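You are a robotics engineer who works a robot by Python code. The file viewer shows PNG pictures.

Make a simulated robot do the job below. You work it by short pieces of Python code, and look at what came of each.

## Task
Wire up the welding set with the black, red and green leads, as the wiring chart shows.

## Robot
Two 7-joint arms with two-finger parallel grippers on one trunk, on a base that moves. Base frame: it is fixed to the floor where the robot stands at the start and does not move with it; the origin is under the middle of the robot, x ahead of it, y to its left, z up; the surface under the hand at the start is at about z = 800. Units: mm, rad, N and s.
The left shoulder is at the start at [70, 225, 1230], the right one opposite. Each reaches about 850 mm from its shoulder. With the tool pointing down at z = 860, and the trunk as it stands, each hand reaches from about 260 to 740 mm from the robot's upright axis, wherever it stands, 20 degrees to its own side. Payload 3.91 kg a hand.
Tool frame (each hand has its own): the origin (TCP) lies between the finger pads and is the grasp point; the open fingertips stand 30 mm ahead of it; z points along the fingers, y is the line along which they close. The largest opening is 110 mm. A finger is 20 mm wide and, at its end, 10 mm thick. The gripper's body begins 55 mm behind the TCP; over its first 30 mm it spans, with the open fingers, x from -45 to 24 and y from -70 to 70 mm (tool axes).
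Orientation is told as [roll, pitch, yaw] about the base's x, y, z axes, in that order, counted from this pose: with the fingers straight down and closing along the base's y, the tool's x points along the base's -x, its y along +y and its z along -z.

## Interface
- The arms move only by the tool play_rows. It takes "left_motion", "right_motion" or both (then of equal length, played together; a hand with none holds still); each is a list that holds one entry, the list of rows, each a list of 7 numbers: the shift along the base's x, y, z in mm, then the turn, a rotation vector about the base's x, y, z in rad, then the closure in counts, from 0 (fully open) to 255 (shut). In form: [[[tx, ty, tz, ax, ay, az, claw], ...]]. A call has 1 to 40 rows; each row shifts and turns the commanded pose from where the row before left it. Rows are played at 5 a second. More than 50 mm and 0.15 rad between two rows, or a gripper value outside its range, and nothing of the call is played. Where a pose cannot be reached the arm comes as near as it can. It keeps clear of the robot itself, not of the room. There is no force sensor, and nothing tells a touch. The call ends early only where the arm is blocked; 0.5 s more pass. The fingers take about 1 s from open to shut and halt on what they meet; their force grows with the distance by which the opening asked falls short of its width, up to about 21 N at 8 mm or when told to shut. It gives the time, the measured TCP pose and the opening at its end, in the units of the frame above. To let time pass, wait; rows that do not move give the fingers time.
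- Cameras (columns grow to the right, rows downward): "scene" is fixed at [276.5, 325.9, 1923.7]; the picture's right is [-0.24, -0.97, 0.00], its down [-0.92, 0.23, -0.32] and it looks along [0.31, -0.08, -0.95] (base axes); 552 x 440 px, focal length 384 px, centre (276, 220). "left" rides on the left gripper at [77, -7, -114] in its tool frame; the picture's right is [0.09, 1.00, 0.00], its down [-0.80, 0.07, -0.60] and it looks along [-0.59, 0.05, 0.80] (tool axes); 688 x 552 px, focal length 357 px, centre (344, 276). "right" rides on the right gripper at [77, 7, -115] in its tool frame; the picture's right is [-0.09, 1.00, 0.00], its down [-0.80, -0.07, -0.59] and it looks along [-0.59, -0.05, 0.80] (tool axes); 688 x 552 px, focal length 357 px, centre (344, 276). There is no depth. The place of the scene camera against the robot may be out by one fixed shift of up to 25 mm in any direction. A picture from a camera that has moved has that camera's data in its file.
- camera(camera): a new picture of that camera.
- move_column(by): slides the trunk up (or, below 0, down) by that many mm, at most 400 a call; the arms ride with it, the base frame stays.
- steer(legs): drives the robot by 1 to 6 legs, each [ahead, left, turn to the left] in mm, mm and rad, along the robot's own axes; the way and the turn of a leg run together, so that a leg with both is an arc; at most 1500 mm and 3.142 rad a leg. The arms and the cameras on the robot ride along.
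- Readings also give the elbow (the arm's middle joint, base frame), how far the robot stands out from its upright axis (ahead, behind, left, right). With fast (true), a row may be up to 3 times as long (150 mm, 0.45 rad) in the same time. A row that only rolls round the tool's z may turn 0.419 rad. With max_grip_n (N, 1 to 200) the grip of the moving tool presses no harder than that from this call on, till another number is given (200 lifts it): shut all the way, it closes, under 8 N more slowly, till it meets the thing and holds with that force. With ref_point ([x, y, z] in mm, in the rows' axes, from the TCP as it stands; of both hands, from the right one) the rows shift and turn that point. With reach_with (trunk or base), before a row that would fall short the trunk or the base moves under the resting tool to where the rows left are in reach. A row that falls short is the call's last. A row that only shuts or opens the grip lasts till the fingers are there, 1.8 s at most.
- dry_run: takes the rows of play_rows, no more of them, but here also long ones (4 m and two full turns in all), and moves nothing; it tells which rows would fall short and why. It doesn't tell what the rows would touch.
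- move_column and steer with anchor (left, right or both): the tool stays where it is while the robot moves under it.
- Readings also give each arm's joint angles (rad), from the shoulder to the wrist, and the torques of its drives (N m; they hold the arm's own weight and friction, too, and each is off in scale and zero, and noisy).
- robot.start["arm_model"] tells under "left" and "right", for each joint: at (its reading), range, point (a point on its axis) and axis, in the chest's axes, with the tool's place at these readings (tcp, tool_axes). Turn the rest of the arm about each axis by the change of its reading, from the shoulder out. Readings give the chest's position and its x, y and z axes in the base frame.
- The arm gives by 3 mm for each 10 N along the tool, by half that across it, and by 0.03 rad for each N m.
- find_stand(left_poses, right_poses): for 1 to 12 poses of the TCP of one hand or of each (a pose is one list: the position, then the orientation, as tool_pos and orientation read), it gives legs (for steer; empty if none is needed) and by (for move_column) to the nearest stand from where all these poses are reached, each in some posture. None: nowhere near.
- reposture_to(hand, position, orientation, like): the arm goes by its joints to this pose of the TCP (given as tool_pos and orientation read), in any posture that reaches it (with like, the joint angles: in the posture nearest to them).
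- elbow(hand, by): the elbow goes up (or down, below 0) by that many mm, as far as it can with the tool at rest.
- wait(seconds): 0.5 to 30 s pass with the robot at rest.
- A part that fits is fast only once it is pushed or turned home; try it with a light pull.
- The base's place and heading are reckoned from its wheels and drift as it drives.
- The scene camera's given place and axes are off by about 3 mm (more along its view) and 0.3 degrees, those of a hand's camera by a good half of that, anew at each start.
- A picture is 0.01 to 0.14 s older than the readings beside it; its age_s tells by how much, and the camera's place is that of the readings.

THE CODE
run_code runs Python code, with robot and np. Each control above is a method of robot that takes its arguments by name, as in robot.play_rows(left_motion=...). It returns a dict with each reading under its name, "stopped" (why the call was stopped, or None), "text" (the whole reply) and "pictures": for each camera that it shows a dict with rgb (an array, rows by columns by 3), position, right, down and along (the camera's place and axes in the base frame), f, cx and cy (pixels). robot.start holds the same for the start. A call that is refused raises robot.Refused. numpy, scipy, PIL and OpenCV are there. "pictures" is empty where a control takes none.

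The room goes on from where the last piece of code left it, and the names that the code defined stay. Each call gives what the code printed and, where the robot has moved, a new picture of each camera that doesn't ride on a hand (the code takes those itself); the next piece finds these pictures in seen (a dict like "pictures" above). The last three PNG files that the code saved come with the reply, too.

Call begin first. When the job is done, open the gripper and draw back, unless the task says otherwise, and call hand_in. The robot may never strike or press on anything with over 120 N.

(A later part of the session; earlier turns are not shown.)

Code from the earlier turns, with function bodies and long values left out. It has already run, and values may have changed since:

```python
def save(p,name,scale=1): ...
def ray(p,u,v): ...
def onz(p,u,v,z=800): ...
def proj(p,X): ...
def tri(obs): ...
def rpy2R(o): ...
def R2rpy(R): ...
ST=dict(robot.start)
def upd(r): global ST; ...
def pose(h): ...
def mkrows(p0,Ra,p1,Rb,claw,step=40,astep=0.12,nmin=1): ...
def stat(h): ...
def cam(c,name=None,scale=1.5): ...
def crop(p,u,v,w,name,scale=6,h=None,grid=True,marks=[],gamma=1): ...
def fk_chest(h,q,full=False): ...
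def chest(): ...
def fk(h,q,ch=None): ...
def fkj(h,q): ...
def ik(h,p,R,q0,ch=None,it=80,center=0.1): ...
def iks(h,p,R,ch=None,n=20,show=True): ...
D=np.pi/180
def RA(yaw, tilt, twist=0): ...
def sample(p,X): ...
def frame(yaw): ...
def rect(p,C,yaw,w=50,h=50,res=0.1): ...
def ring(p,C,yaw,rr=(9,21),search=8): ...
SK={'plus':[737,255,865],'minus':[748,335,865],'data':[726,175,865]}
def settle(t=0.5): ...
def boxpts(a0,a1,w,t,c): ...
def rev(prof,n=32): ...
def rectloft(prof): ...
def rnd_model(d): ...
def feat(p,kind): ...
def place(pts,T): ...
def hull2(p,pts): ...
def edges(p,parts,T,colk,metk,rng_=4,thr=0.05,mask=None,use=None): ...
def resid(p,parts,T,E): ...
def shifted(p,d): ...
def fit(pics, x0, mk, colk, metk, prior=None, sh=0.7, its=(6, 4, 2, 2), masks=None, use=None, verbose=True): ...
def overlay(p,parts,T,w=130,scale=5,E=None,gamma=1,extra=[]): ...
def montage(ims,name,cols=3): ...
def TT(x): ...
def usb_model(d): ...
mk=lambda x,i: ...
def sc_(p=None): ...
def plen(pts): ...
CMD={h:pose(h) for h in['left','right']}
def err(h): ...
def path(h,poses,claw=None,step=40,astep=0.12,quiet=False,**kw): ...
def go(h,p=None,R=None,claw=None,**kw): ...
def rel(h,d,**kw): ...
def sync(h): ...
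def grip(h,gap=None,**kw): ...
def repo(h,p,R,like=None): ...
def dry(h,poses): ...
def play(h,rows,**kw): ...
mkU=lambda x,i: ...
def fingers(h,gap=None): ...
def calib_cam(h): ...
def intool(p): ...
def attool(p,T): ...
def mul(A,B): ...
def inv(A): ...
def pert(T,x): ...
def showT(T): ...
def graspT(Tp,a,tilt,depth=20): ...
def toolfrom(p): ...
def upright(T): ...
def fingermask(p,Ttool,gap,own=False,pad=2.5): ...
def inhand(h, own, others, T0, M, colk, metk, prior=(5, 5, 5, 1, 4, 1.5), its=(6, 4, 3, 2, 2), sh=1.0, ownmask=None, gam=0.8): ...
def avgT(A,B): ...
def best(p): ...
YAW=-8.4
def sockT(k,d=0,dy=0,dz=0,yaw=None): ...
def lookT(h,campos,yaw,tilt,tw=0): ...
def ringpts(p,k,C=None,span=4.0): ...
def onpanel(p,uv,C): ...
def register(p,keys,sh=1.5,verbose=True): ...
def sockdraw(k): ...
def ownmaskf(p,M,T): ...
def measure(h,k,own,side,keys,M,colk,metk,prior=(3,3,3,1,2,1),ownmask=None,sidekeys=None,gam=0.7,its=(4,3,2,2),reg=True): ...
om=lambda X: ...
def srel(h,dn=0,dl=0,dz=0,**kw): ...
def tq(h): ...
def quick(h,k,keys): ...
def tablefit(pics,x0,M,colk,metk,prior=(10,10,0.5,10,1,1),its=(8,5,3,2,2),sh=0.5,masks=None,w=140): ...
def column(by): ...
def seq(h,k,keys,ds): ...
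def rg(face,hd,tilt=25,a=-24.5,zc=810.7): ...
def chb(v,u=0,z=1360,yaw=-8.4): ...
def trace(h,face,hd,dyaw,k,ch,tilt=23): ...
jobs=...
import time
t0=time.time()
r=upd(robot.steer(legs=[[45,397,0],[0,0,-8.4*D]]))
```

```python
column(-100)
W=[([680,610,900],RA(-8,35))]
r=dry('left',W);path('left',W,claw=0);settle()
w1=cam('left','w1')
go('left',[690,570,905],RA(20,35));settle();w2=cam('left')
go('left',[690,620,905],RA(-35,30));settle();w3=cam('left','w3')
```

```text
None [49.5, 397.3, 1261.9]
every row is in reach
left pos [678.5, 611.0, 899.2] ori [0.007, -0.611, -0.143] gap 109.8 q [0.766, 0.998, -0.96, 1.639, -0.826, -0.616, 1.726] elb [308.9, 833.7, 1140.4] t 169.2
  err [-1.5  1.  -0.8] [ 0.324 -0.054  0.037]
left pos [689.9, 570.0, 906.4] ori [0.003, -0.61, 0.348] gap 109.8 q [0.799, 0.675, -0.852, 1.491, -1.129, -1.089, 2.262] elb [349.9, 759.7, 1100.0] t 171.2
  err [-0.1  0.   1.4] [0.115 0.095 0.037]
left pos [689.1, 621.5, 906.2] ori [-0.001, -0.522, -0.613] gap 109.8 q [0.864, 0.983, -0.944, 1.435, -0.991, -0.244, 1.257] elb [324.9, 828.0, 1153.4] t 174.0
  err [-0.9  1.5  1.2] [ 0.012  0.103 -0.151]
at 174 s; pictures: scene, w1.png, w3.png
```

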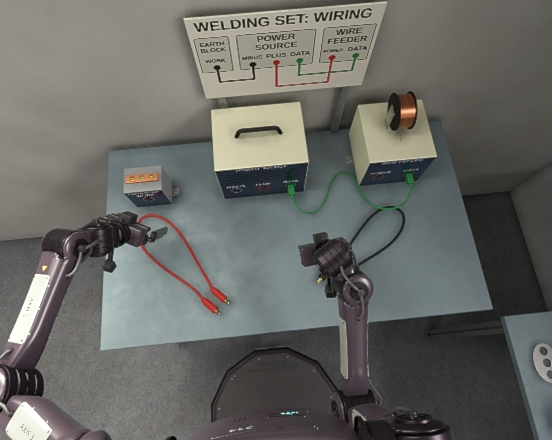

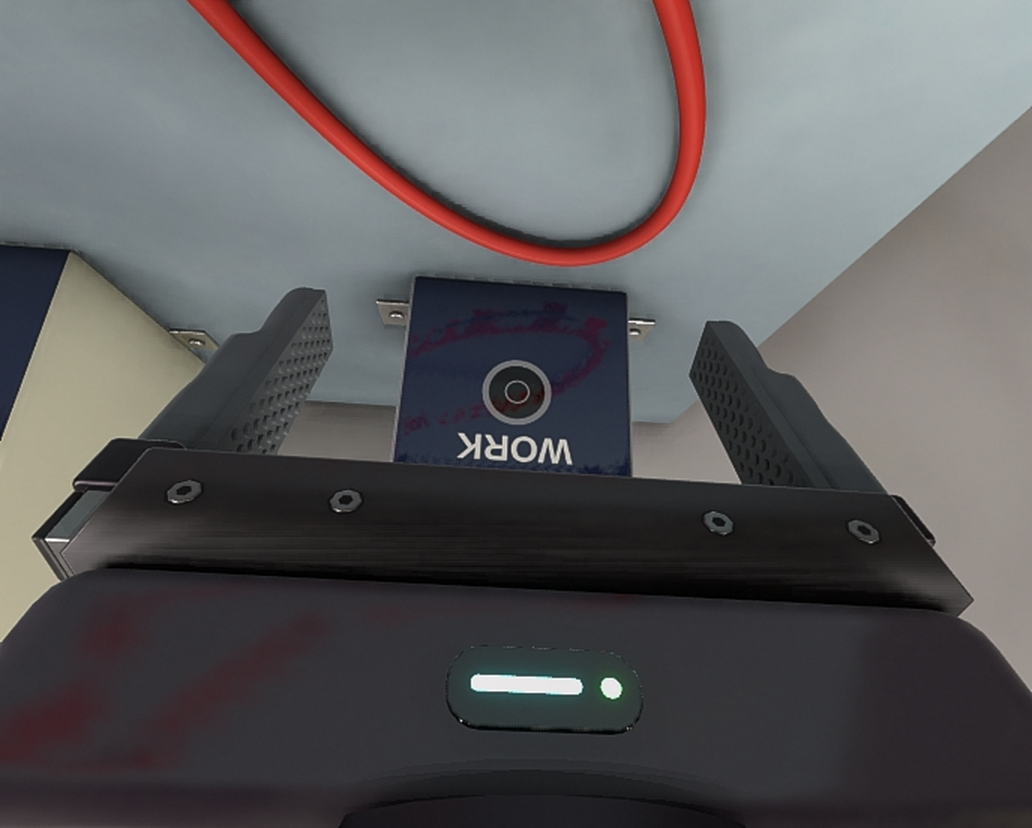

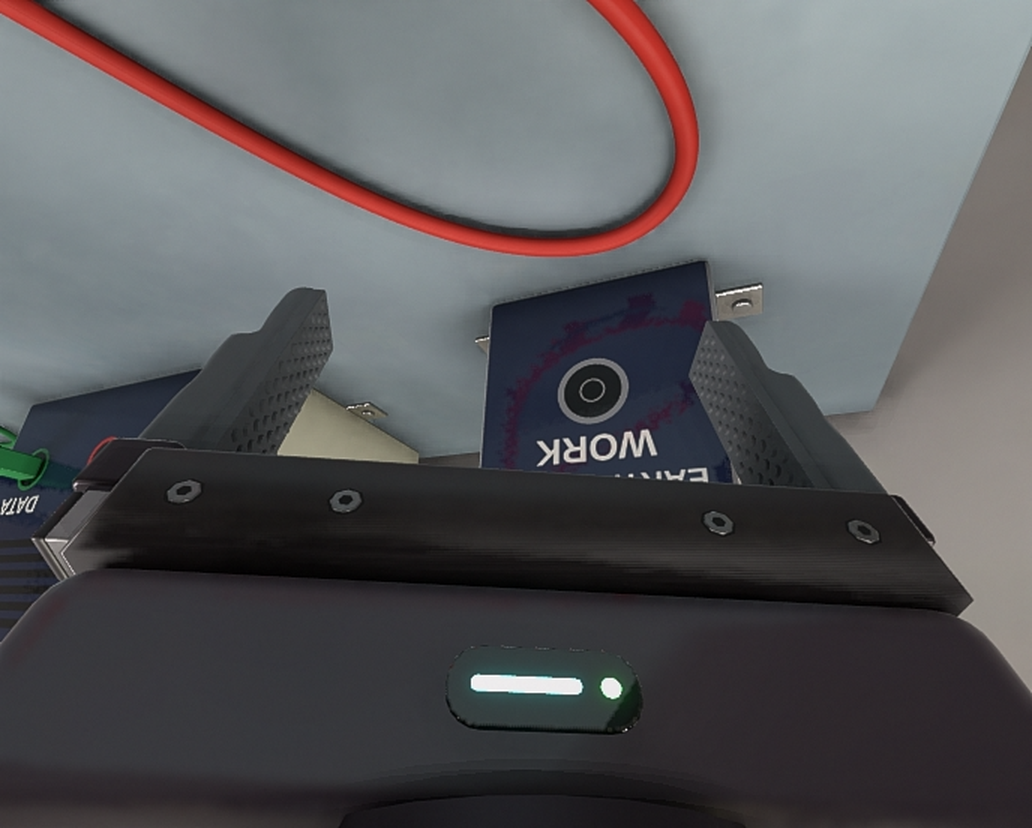

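```python
def survey(k,pics,C0):
    C=np.array(C0,float)
    for it in range(3):
        obs=[]
        for p in pics:
            uv,Cc,r,n,sd=ring(p,C,YAW,search=8 if it==0 else 0);obs.append((p,*uv))
            if it==2: print('   ',k,Cc,'r %.2f n %d sd %.2f'%(r,n,sd))
        C,res=tri(obs)
    print(k,C,res);return C
X,_=tri([(w1,517/1.5,392/1.5),(w3,593/1.5,391/1.5)]);print(X,_)
SK['work']=survey('work',[w1,w2,w3],X)
# panel heading from the bottom edge
for p,a,b in((w1,(415,277),(626,292)),(w3,(494,305),(706,261))):
    A=onz(p,a[0]/1.5-.17,a[1]/1.5-.17,804);B=onz(p,b[0]/1.5-.17,b[1]/1.5-.17,804);print(A,B,np.arctan2(-(B-A)[0],(B-A)[1])/D)
path('left',[([630,560,920],RA(-25,30)),([650,380,900],RA(-30,35))]);settle();m1=cam('left')
go('left',[640,315,900],RA(-8,35));settle();m2=cam('left','m2')
go('left',[640,290,900],RA(12,35));settle();m3=cam('left')
SK0=dict(SK)
for k in('minus','plus'): SK[k]=survey(k,[m1,m2,m3],SK0[k]);print(SK[k]-SK0[k])
d=SK['minus']-SK['plus'];print(np.arctan2(-d[0],d[1])/D)
```

```text
[784.602 602.94  859.767] [array([ 0.3, -0.7]), array([-0.2,  0.8])]
    work [783.081 602.471 860.482] r 14.62 n 72 sd 0.06
    work [783.126 602.774 860.246] r 14.56 n 70 sd 0.07
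    work [783.159 603.004 859.166] r 14.54 n 72 sd 0.06
work [783.128 602.803 859.969] [array([ 0.5, -0.6]), array([ 0.1, -0.4]), array([-0.3,  1.1])]
[775.247 550.091 804.   ] [788.225 654.587 804.   ] -7.080074716975277
[773.765 553.362 804.   ] [788.77  655.978 804.   ] -8.318999547933338
left pos [650.6, 381.3, 899.5] ori [-0.002, -0.612, -0.52] gap 109.8 q [0.89, 0.552, -1.089, 1.539, -0.878, -0.728, 1.583] elb [374.3, 720.3, 1100.1] t 177.2
  err [ 0.6  1.3 -0.5] [-0.114 -0.01   0.14 ]
left pos [639.3, 315.6, 899.4] ori [0.003, -0.614, -0.142] gap 109.8 q [0.876, 0.253, -1.066, 1.389, -0.927, -1.133, 1.93] elb [383.8, 632.3, 1074.3] t 179.1
  err [-0.7  0.6 -0.6] [ 0.114 -0.198 -0.037]
left pos [639.8, 290.7, 898.1] ori [0.003, -0.607, 0.207] gap 109.8 q [0.845, 0.031, -0.974, 1.183, -0.862, -1.415, 2.072] elb [373.9, 570.3, 1070.1] t 180.8
  err [-0.2  0.7 -1.9] [ 0.092  0.246 -0.041]
    minus [743.949 344.96  859.622] r 14.41 n 72 sd 0.07
    minus [744.064 345.74  861.239] r 14.49 n 72 sd 0.06
    minus [743.915 344.735 862.104] r 14.45 n 71 sd 0.07
minus [743.996 345.282 860.985] [array([0.4, 1.8]), array([-0.7, -0.4]), array([ 0.7, -1.3])]
[-4.904  1.682  1.785]
    plus [733.077 266.308 859.716] r 14.42 n 72 sd 0.06
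    plus [733.186 267.045 861.423] r 14.48 n 72 sd 0.06
    plus [733.112 266.543 862.306] r 14.42 n 72 sd 0.05
plus [733.143 266.762 861.147] [array([0.3, 1.8]), array([-0.4, -0.4]), array([ 0.5, -1.6])]
[-4.057  3.162  1.947]
-7.869412575742601
at 181 s; pictures: scene, m2.png
```

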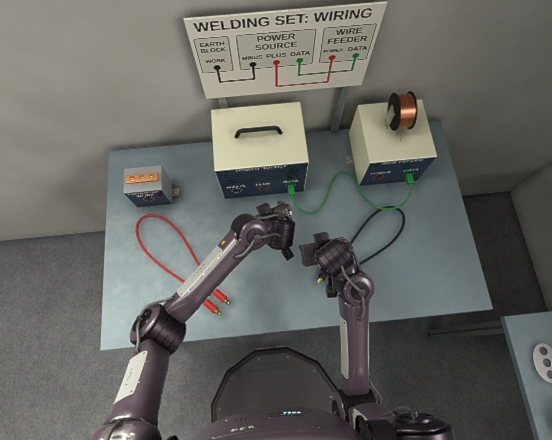

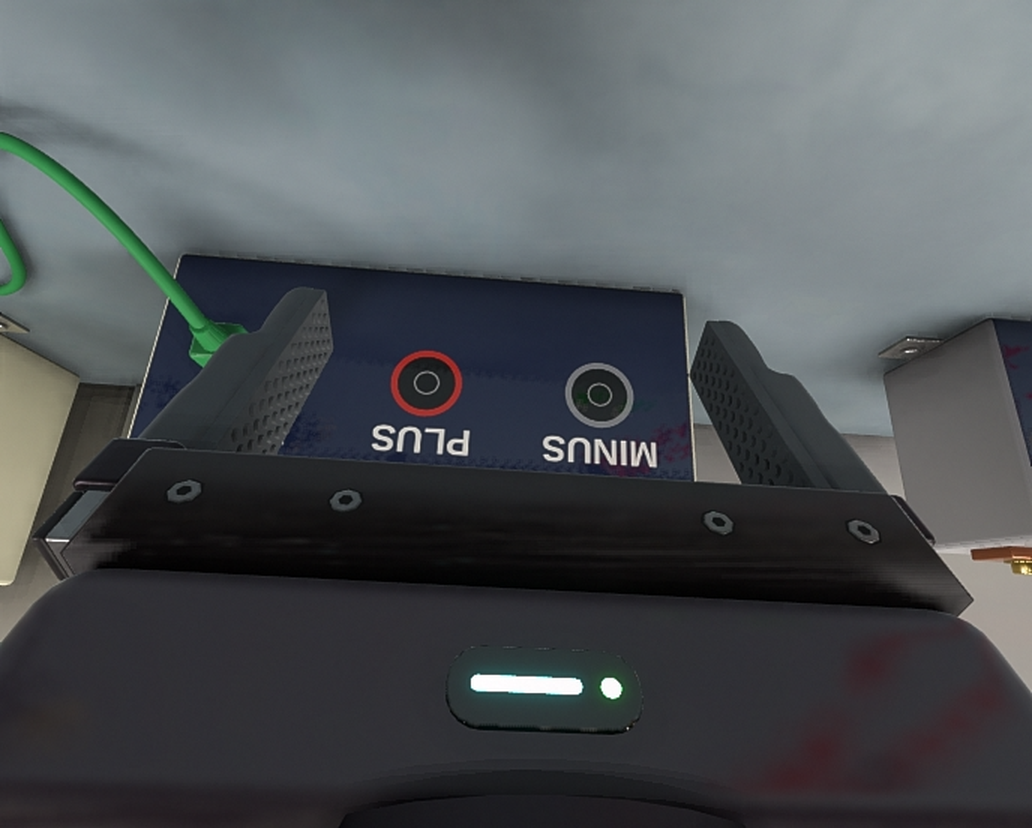

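```python
YAW=-8.0;RMID=14.58
n_,l_,z_=frame(YAW)
SK['minus']=np.array([745.5,345.4,860.3]);SK['plus']=SK['minus']-80*l_;SK['data']=SK['minus']-160*l_
SK['power']=SK['plus']+[-43.6,-341.5,0];SK['wdata']=SK['power']-90.3*l_
path('left',[([600,400,950],RA(-10,30)),([600,640,980],RA(-20,25))],claw=250)
G=rg([451,149],126,23);print(G[0])
print(ik('right',G[0]+[0,0,90],G[1],[1.3,0.5,-1.86,1.3,-1.06,0.33,-0.2],center=0.05)[:3])
repo('right',G[0]+[0,0,110],G[1],[1.5,0.6,-1.9,1.4,-1.15,0.45,-0.2])
Ts=graspT(sockT('minus'),-24.5,23,25)
dry('right',[G,(G[0]+[0,0,70],G[1]),([580,260,900],RA(60,23)),graspT(sockT('minus',35),-24.5,23,25),graspT(sockT('minus',-6),-24.5,23,25)])
```

```text
left pos [598.9, 641.4, 979.2] ori [-0.002, -0.433, -0.35] gap 1.4 q [0.222, -0.093, 0.314, 1.991, 0.264, -1.805, -0.773] elb [228.9, 575.0, 974.0] t 185.9
  err [-1.1  1.4 -0.8] [-0.032  0.215 -0.102]
[471.095 121.342 833.522]
(array([ 1.661,  0.784, -1.994,  1.54 , -1.221,  0.475, -0.016]), np.float64(1.881237052813638e-13), np.float64(0.2455736206272363))
right pos [471.8, 121.4, 943.2] ori [-0.002, -0.402, 2.197] gap 41.3 q [1.7, 0.81, -1.974, 1.581, -1.257, 0.485, -0.002] elb [271.7, -69.3, 1277.8] t 190.4
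every row is in reach
at 190 s; pictures: scene
```

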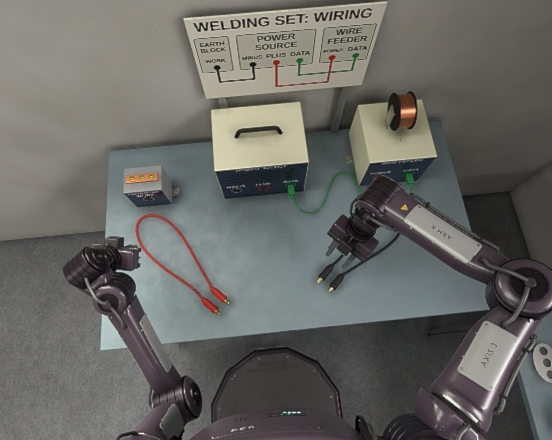

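```python
k1=cam('right','k1')
go('right',G[0]+[0,0,35],G[1],claw=170,step=20);settle()
k2=cam('right','k2')
RND=[10.75,11.1,9.87,37,53,5.5,16,4.36];RM=rnd_model(RND)
xb=tablefit([k2,k1],[451,149,812,126,0,0],RM,'black','brass',prior=(10,10,1,10,1,0.01),sh=np.r_[[0.01]*3,[1]*3],its=(10,6,4,2,2),w=160)
```

```text
right pos [471.9, 121.8, 867.7] ori [0.0, -0.405, 2.198] gap 37.0 q [1.541, 0.75, -2.005, 1.464, -1.133, 0.428, -0.049] elb [284.4, -58.3, 1243.7] t 191.6
  err [ 0.805  0.458 -0.822] [ 0.166  0.12  -0.064]
  pic 76 n 57 med|r| 0.93 shift [0. 0. 0.]
  pic 75 n 78 med|r| 0.72 shift [-1.187 -0.775  0.136]
[450.873 159.952 811.666 119.521   0.011   0.   ]
at 192 s; pictures: scene, k1.png, k2.png, m.png
```

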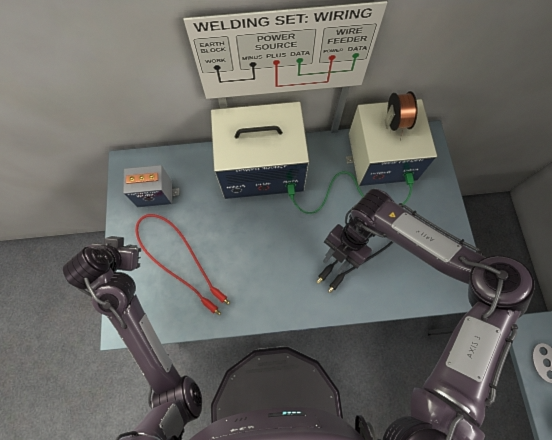

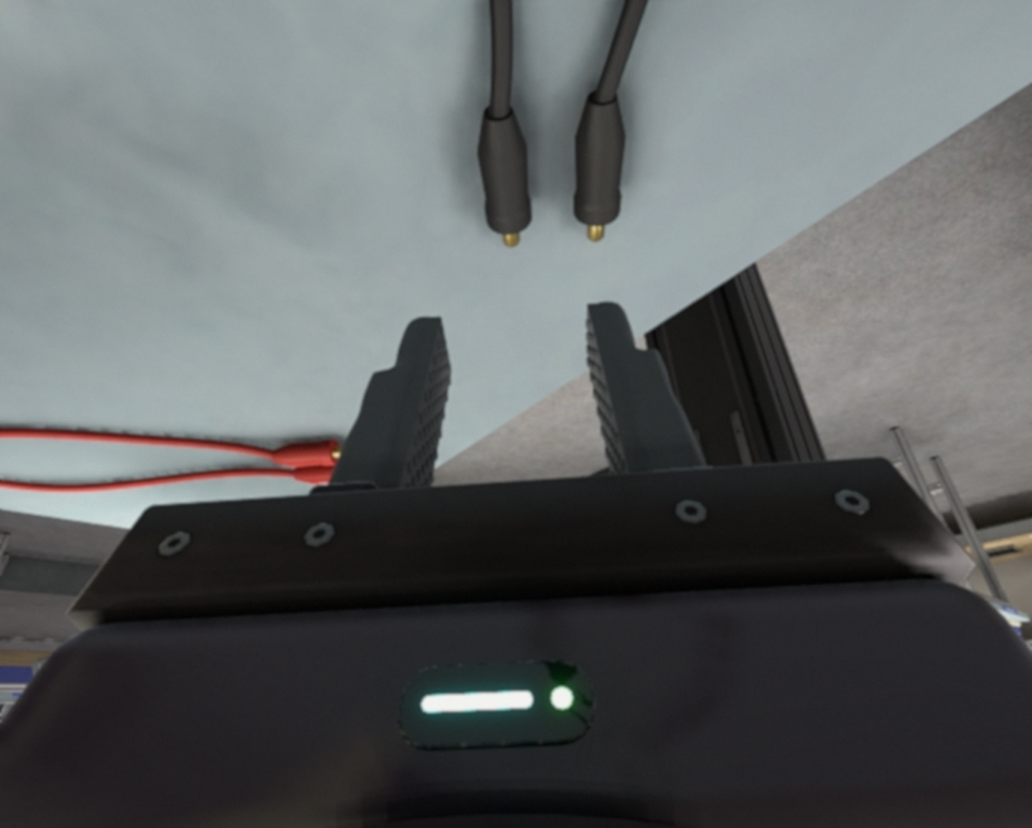

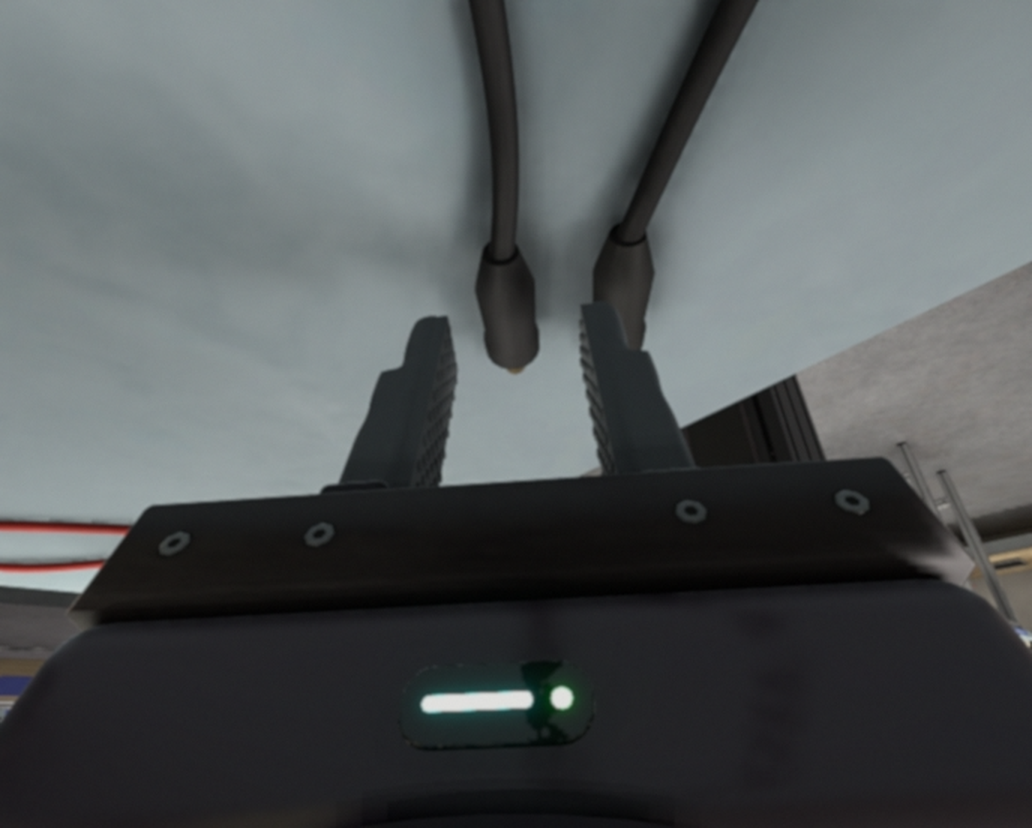

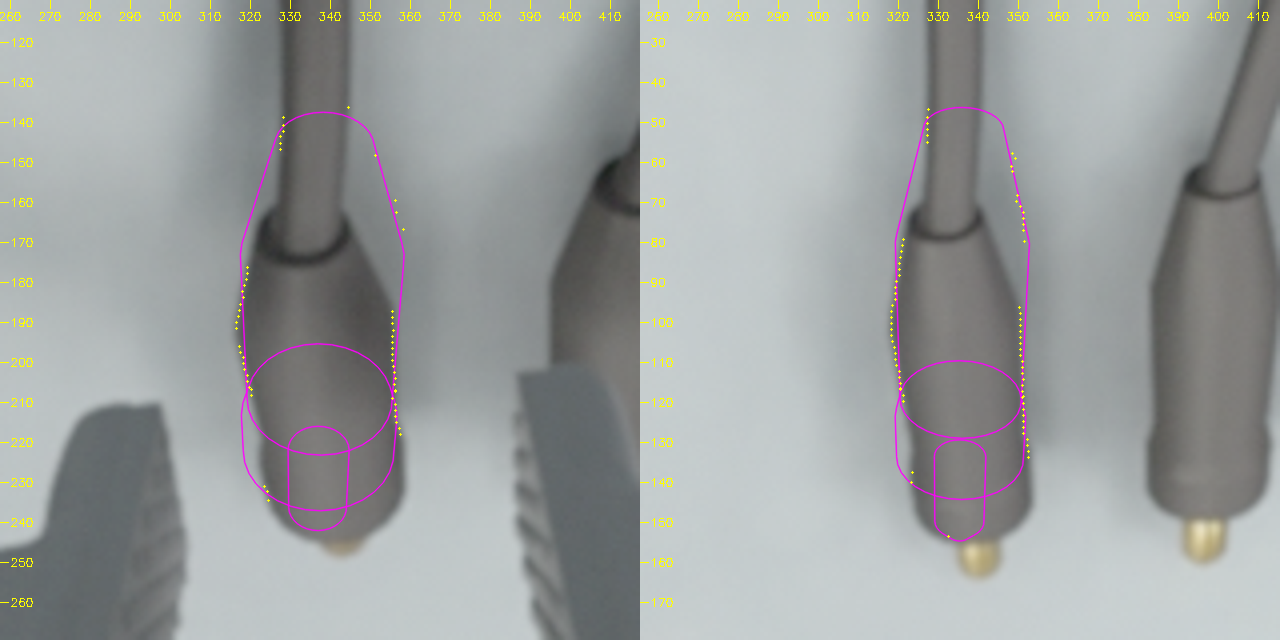

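```python
def init2(p,tip,rear,z=812):
    A=onz(p,*tip,z);B=onz(p,*rear,z);d=(A-B)/np.linalg.norm(A-B);print('len',np.linalg.norm(A-B));return np.r_[A-15*d,np.arctan2(d[1],d[0])/D,0,0]
x0=init2(k1,(340.5,160.5),(332,68));print(x0)
xb=tablefit([k2,k1],x0,RM,'black','brass',prior=(10,10,1,10,1,0.01),sh=np.r_[[0.01]*3,[1]*3],its=(6,4,2,2),w=160)
x0=init2(k1,(396.5,156.5),(402,57));print(x0);xb2=x0
```

```text
len 67.41498792369688
[445.958 166.316 812.    124.897   0.      0.   ]
  pic 76 n 134 med|r| 0.28 shift [0. 0. 0.]
  pic 75 n 140 med|r| 0.28 shift [-1.219 -1.027  0.76 ]
[442.602 168.88  808.711 125.088   2.806  -0.   ]
len 70.3620935370918
[412.618 143.128 812.    126.005   0.      0.   ]
at 192 s; pictures: m.png
```

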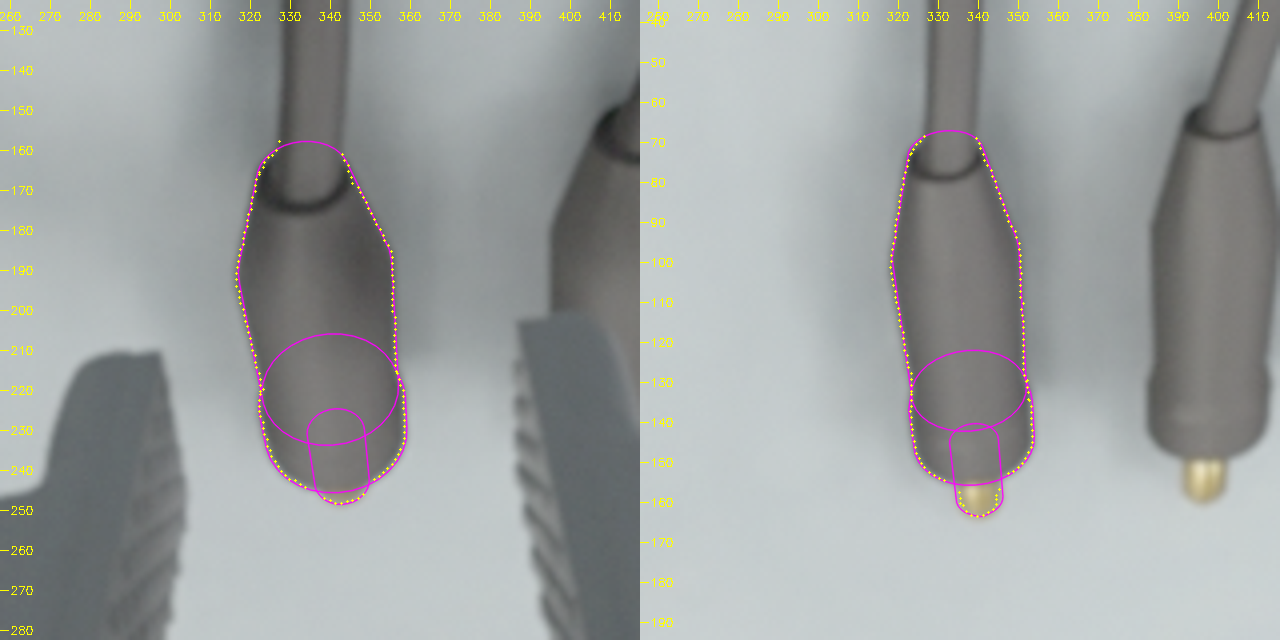

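```python
xb=tablefit([k2,k1],np.r_[444.5,166.3,811,125,0,0],RM,'black','brass',prior=(10,10,0.05,10,0.05,0.01),sh=np.r_[[0.01]*3,[1]*3],its=(4,2,2),w=160)
print(toolfrom(k2)[0]-CMD['right'][0])
G=rg(xb[:2],xb[3],24);print(G[0])
go('right',G[0]+[0,0,25],G[1],claw=190,step=15);settle();k3=cam('right')
go('right',G[0],G[1],step=8);settle();k4=cam('right')
montage([crop(p,344,230,160,None,4,gamma=0.6) for p in(k3,k4)],'m')
```

```text
pic 76 n 117 med|r| 0.36 shift [0. 0. 0.]
  pic 75 n 142 med|r| 0.41 shift [-1.436 -0.704  1.892]
[442.586 168.821 810.993 125.157   0.005  -0.   ]
[ 1.015 -0.169 -2.204]
[462.532 140.5   833.474]
right pos [464.1, 139.2, 858.5] ori [-0.002, -0.42, 2.188] gap 28.1 q [1.504, 0.745, -1.986, 1.496, -1.105, 0.4, -0.002] elb [283.3, -58.9, 1235.2] t 193.6
  err [ 1.568 -1.3    0.026] [ 0.113 -0.048  0.16 ]
right pos [462.6, 140.7, 833.1] ori [-0.001, -0.42, 2.188] gap 28.1 q [1.452, 0.716, -1.997, 1.44, -1.066, 0.391, -0.023] elb [290.7, -52.0, 1223.4] t 195.2
  err [ 0.068  0.2   -0.374] [ 0.083 -0.006  0.183]
crop None origin 264 150 scale 4
crop None origin 264 150 scale 4
at 196 s; pictures: scene, m.png
```

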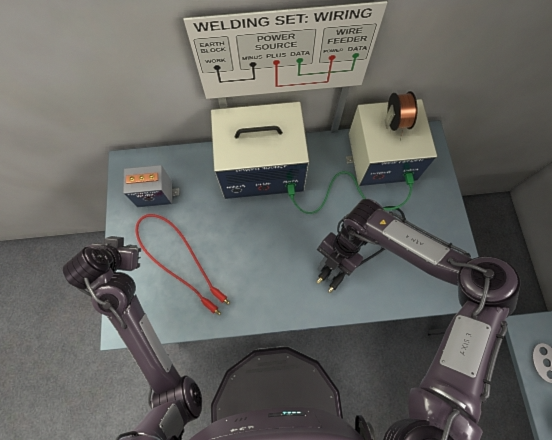

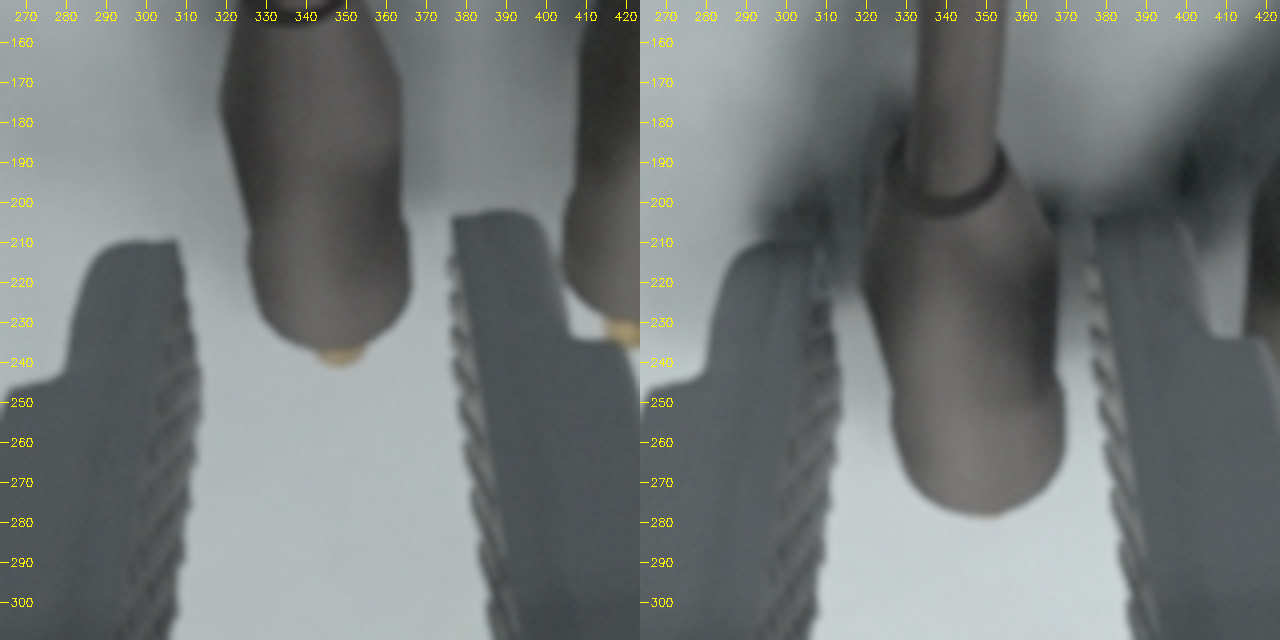

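```python
grip('right',None)
rel('right',[0,0,60],step=15);settle();k5=cam('right')
T0=inv(graspT((np.zeros(3),np.eye(3)),-24.5,24,24.9))
TH=inhand('right',k5,[],T0,RM,'black','brass',prior=(2,1,1,0.01,1,1.5),ownmask=lambda X:(X[:,1]<200)|(X[:,1]>252),gam=0.6)
```

```text
right gap 20.2
right pos [462.9, 140.1, 893.1] ori [-0.002, -0.422, 2.188] gap 20.2 q [1.564, 0.78, -1.96, 1.557, -1.162, 0.417, 0.023] elb [278.8, -63.7, 1250.1] t 198.3
  err [ 0.368 -0.4   -0.374] [0.206 0.018 0.16 ]
  pic 79 n 73 med|r| 0.20 shift [ 0.  0. -0.]
[ 3.691 -0.147 -0.717 -0.     1.798 -0.054]
in tool [-25.462  -0.147  37.021] axis [-0.9   -0.001  0.435] tilt 25.8 w [-0.001  1.     0.   ]
at 199 s; pictures: scene, m.png
```

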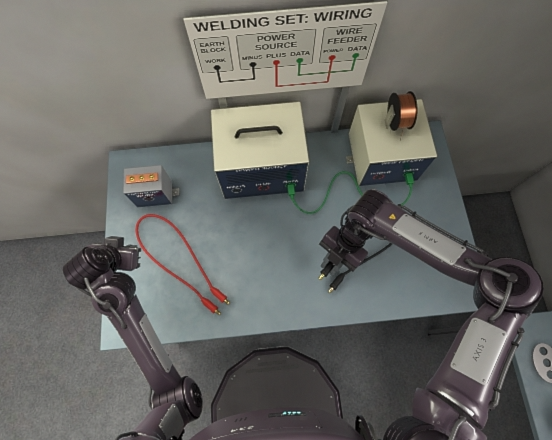

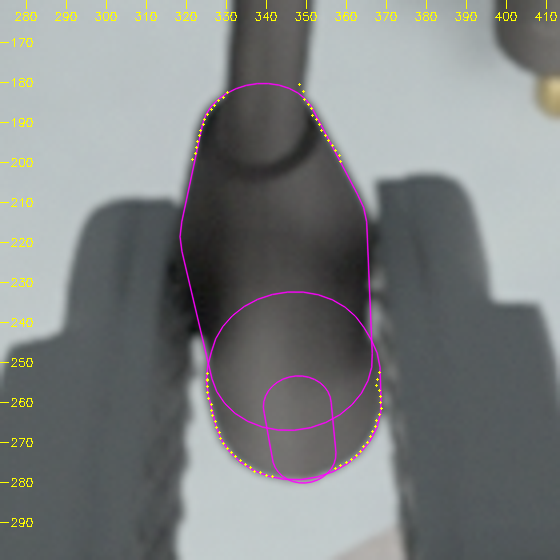

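```python
Tpre=mul(sockT('minus',42),inv(T0))
W=[([520,210,900],RA(90,24)),([600,300,900],RA(35,24)),Tpre]
r=dry('right',W)
if 'every row' in r['text']:
    path('right',W,step=25,astep=0.1);settle()
    k6=cam('right','k6')
T=lookT('left',[635,600,895],-68,66);print(T[0])
W=[([640,560,970],RA(-45,45)),T]
r=dry('left',W)
```

```text
every row is in reach
right pos [670.1, 356.2, 881.8] ori [-0.001, -0.419, -0.14] gap 20.2 q [1.272, -0.031, -1.52, 0.88, -1.107, -0.579, 2.321] elb [372.9, 149.0, 1172.9] t 204.7
  err [ 0.482  0.135 -1.247] [-0.053  0.    -0.045]
[692.104 476.28  918.69 ]
left hand would fall short: row 1, 2 (row 1: the arm would meet the robot's body; short by 20.0 mm and 0.122 rad; another posture of the arm reaches the last pose; with reach_with the robot looks for a place from which the rows are in reach)
at 205 s; pictures: scene, k6.png
```

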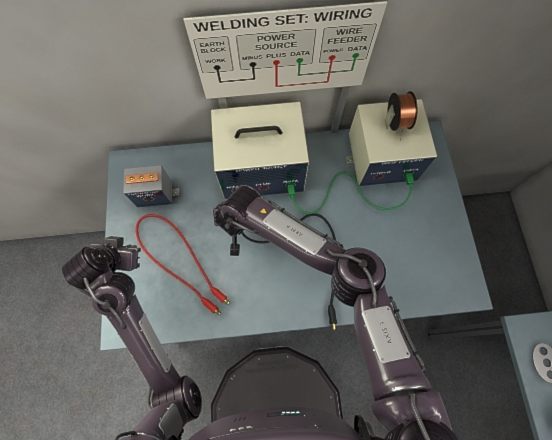

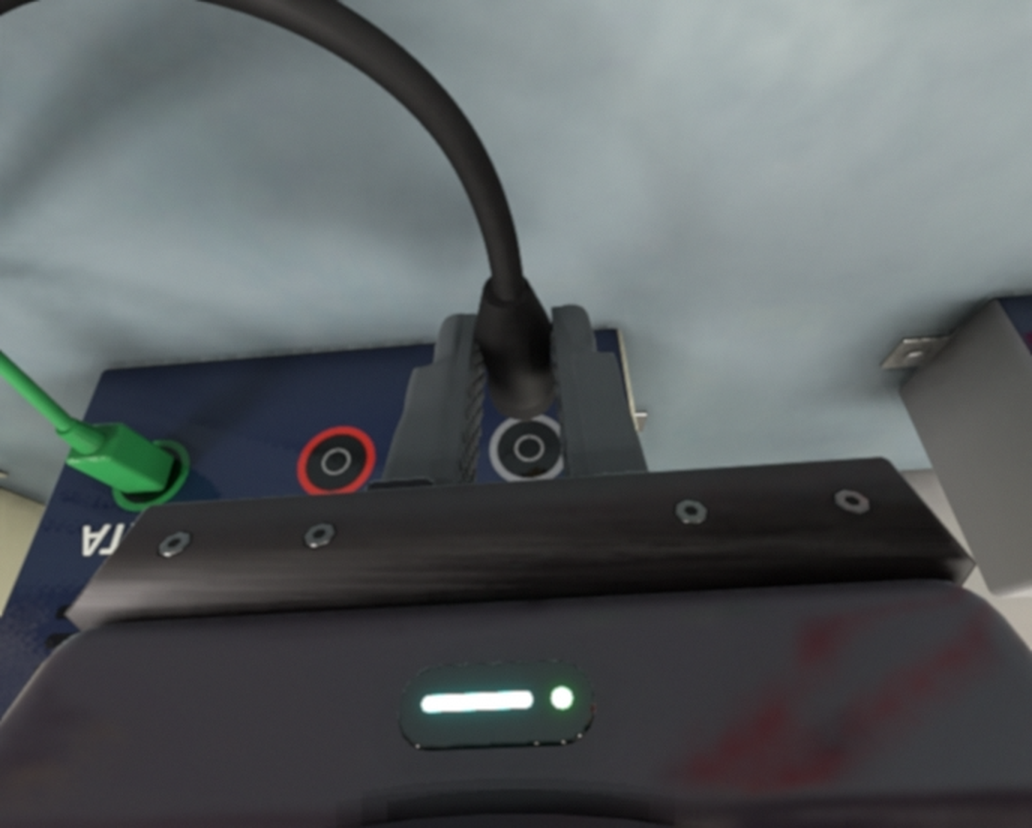

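```python
sc2=sc_();crop(sc2,320,270,160,'c',6,gamma=0.7)
print(onz(sc2,334,329,812),onz(sc2,331.5,305,812))
for uv in((334,329),(331.5,305)):
    X=onz(sc2,*uv,812);print('u',X@frame(-8.3)[0],'edge',onz(sc2,1231/2.5,772/2.5,801)@frame(-8.3)[0])
iks('left',*T);iks('left',[620,600,990],RA(-45,45))
```

```text
crop c origin 240 190 scale 6
[300.733 169.465 812.   ] [364.349 157.468 812.   ]
u 273.1198425212895 edge 282.78325945062977
u 337.8009387737591 edge 282.78325945062977
  q [ 0.84  0.85 -1.13  1.28 -0.48  0.45  0.82] margin 0.99 elbow [ 339.  798. 1124.]
  q [ 1.18  0.89 -1.73  1.32 -0.05  0.51  1.16] margin 0.83 elbow [ 364.  802. 1179.]
  q [ 1.03  1.39 -1.24  1.91 -0.63 -0.    1.35] margin 0.60 elbow [ 254.  889. 1228.]
  q [ 1.66  1.39 -1.95  1.92 -0.51  0.03  1.42] margin 0.59 elbow [ 261.  887. 1259.]
  q [ 0.31  1.19 -0.34  1.88 -0.91 -0.12  1.19] margin 0.56 elbow [ 241.  874. 1152.]
  q [-0.71  2.17  0.09  1.94  0.02  0.09  1.74] margin 0.40 elbow [ 308.  836. 1375.]
  q [ 0.43 -0.29  0.47  1.87  0.97 -1.87 -1.99] margin 0.11 elbow [ 272.  514. 1003.]
  q [ 2.15  0.01  2.53  1.85  1.09 -0.22  2.36] margin 0.04 elbow [ 408.  585. 1409.]
at 205 s; pictures: c.png
```

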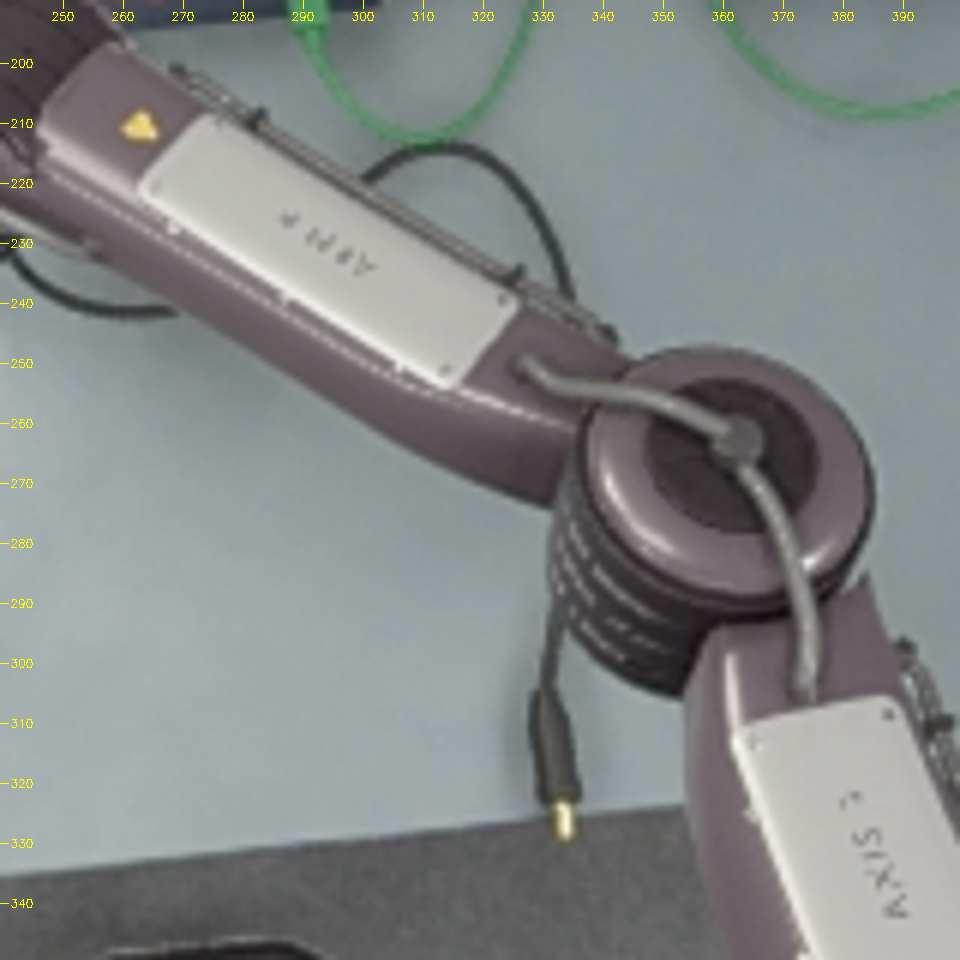

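```python
repo('left',[580,660,1000],RA(-45,45),[1.03,1.39,-1.24,1.91,-0.63,0,1.35])
T=lookT('left',[630,615,895],-68,66)
W=[([640,560,960],RA(-60,55)),T]
r=dry('left',W)
if 'every row' in r['text']:
    path('left',W);settle()
    k7=cam('left','k7');k8=cam('right')
```

```text
left pos [580.3, 660.4, 999.0] ori [-0.002, -0.791, -0.785] gap 1.4 q [0.691, 1.653, -0.976, 2.023, -0.52, 0.136, 1.337] elb [191.5, 906.2, 1271.3] t 209.7
every row is in reach
left pos [686.4, 491.0, 919.5] ori [0.002, -1.154, -1.191] gap 1.4 q [0.777, 0.888, -1.04, 1.33, -0.529, 0.443, 0.785] elb [324.0, 809.4, 1116.9] t 211.7
  err [-0.704 -0.28   0.81 ] [-0.093 -0.088 -0.135]
at 212 s; pictures: scene, k7.png
```

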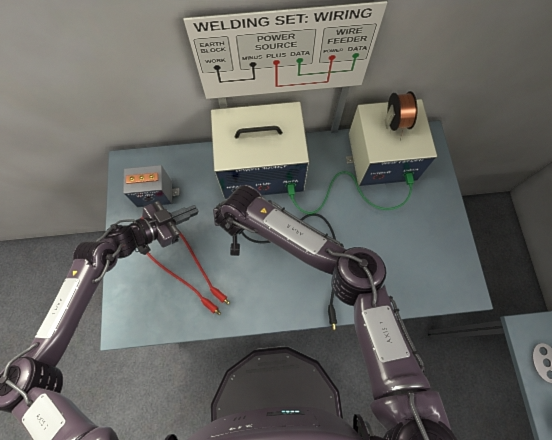

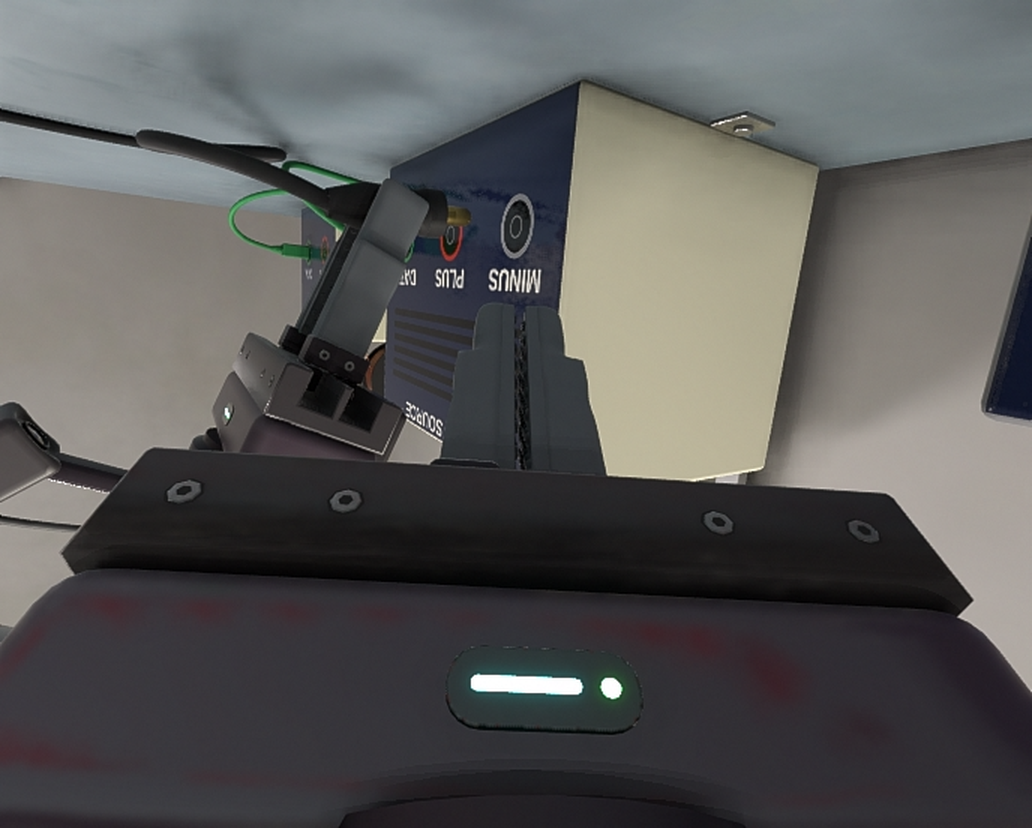

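```python
def measureR(h,k,own,ref,side,keys,sidekeys,colk,ownmask,prior=(4,2,3,0.01,2.5,1.5),its=(5,3,2,2),sidecol=False,gam=0.6):
    po=register(own,keys);Tt=toolfrom(po);pr=attool(ref,Tt)
    ps_=register(side,sidekeys);fm=fingermask(ps_,Tt,ST[h+'_finger_gap'])
    T0=mul(Tt,TH)
    if not sidecol:
        c=proj(ps_,place(np.array([[2.,0,0],[16,0,0]]),T0));d=(c[1]-c[0])/np.linalg.norm(c[1]-c[0])
        sm=lambda X:((X-c[0])@d>3)&fm(X)
    else: sm=fm
    x,ps,Es=fit([pr,ps_],np.zeros(6),lambda x,i:(RM,pert(T0,x)),colk,'brass',prior=np.array(prior,float),sh=0.01,its=its,masks=[ownmask,sm],verbose=False)
    T=pert(T0,x);print('  dx',x,[[len(e) for e in E] for E in Es])
    for nm,TT_ in(('model',T0),('fit',T)):
        Q=mul(inv(sockT(k)),TT_);a=Q[1][:,0]
        print('  ',nm,'face',Q[0],'tip',Q[0]+a*16,'yaw %.1f pitch(down+) %.1f'%(a[1]/D,-a[2]/D))
    axis=[place(np.array([[-60.,0,0],[30,0,0]]),sockT(k))]
    montage([overlay(po,RM,T,E=Es[0],w=130,scale=6,gamma=gam,extra=sockdraw(k)),overlay(ps_,RM,pert(T,[0]*6),E=Es[1],w=130,scale=6,gamma=gam,extra=sockdraw(k)+axis)],'m')
    return T,Tt
TH=avgT(T0,TH)
srel('right',16,0,0,step=5);settle()
k9=cam('left');k10=cam('right')
omb=lambda X:(X[:,1]<200)|(X[:,1]>252)
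T,Tt=measureR('right','minus',k10,k5,k9,['minus','plus'],['minus','plus'],'black',omb)
```

```text
reg right [-3.489 -0.063 -0.335] {'minus': 40, 'plus': 61} med 0.08
  reg left [-0.    -1.269  0.   ] {'minus': 88, 'plus': 24} med 0.09
  dx [-2.269  0.137  1.637 -0.     3.522 -0.134] [[47, 27, 0], [0, 0, 19]]
   model face [-25.39    0.36   -1.627] tip [-9.392  0.332 -1.873] yaw -0.1 pitch(down+) 0.9
   fit face [-27.633   0.502   0.045] tip [-11.681   0.436  -1.183] yaw -0.2 pitch(down+) 4.4
at 214 s; pictures: scene, m.png
```

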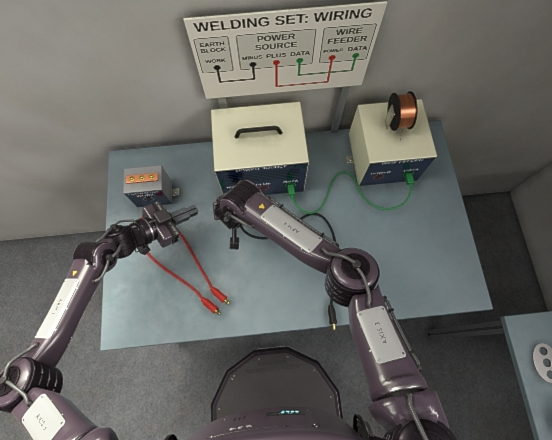

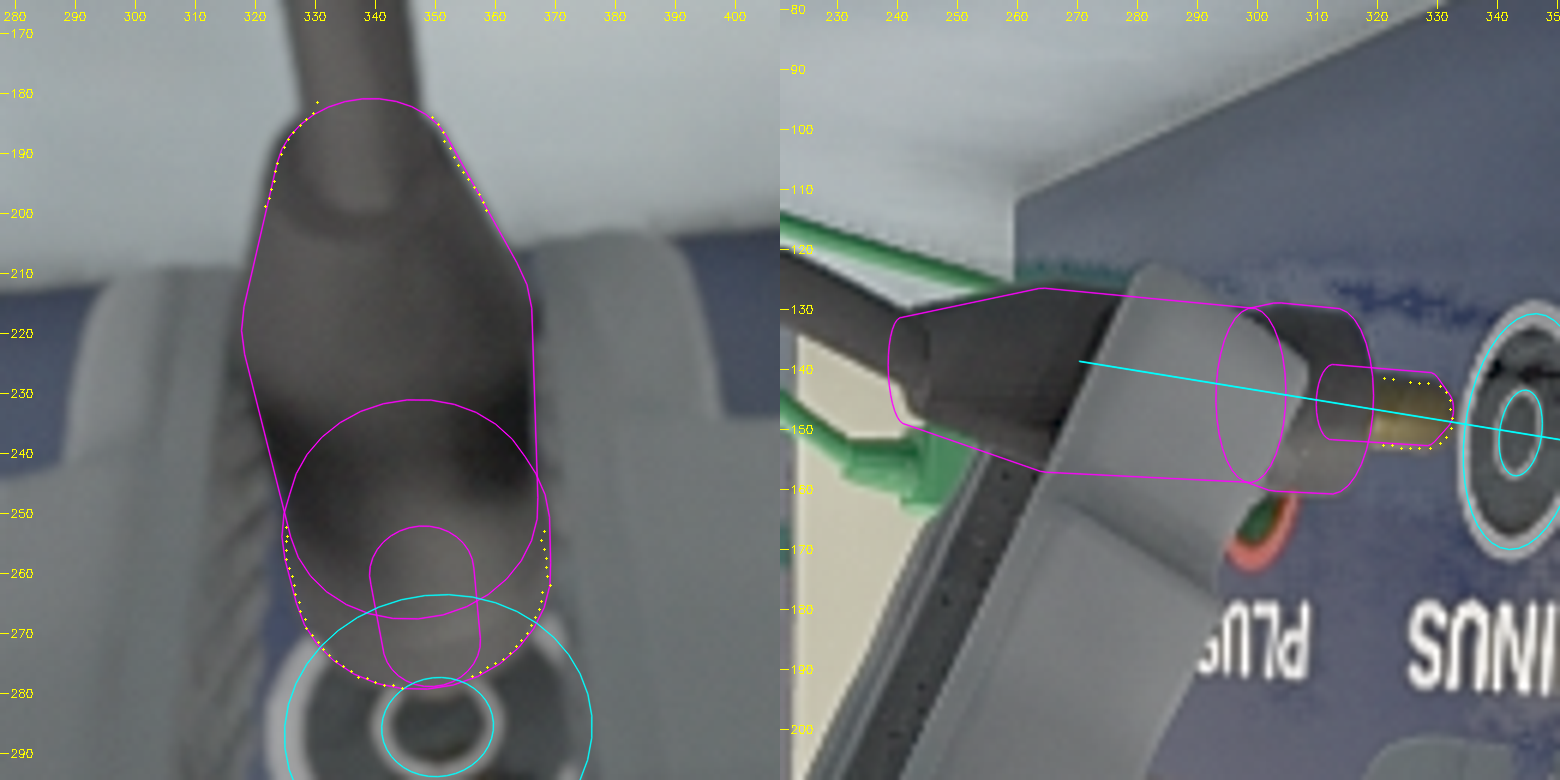

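```python
TH=mul(inv(Tt),T)
T,Tt=measureR('right','minus',k10,k10,k9,['minus','plus'],['minus','plus'],'black',lambda X:(X[:,1]<200)|(X[:,1]>270),sidecol=True,its=(3,2,2))
```

```text
reg right [-3.489 -0.063 -0.335] {'minus': 40, 'plus': 61} med 0.08
  reg left [-0.    -1.269  0.   ] {'minus': 88, 'plus': 24} med 0.09
  dx [ 0.569 -0.089  0.382 -0.    -1.557  0.4  ] [[9, 28, 0], [22, 44, 21]]
   model face [-27.633   0.502   0.045] tip [-11.681   0.436  -1.183] yaw -0.2 pitch(down+) 4.4
   fit face [-27.038   0.411   0.382] tip [-11.057   0.457  -0.412] yaw 0.2 pitch(down+) 2.8
at 214 s; pictures: m.png
```

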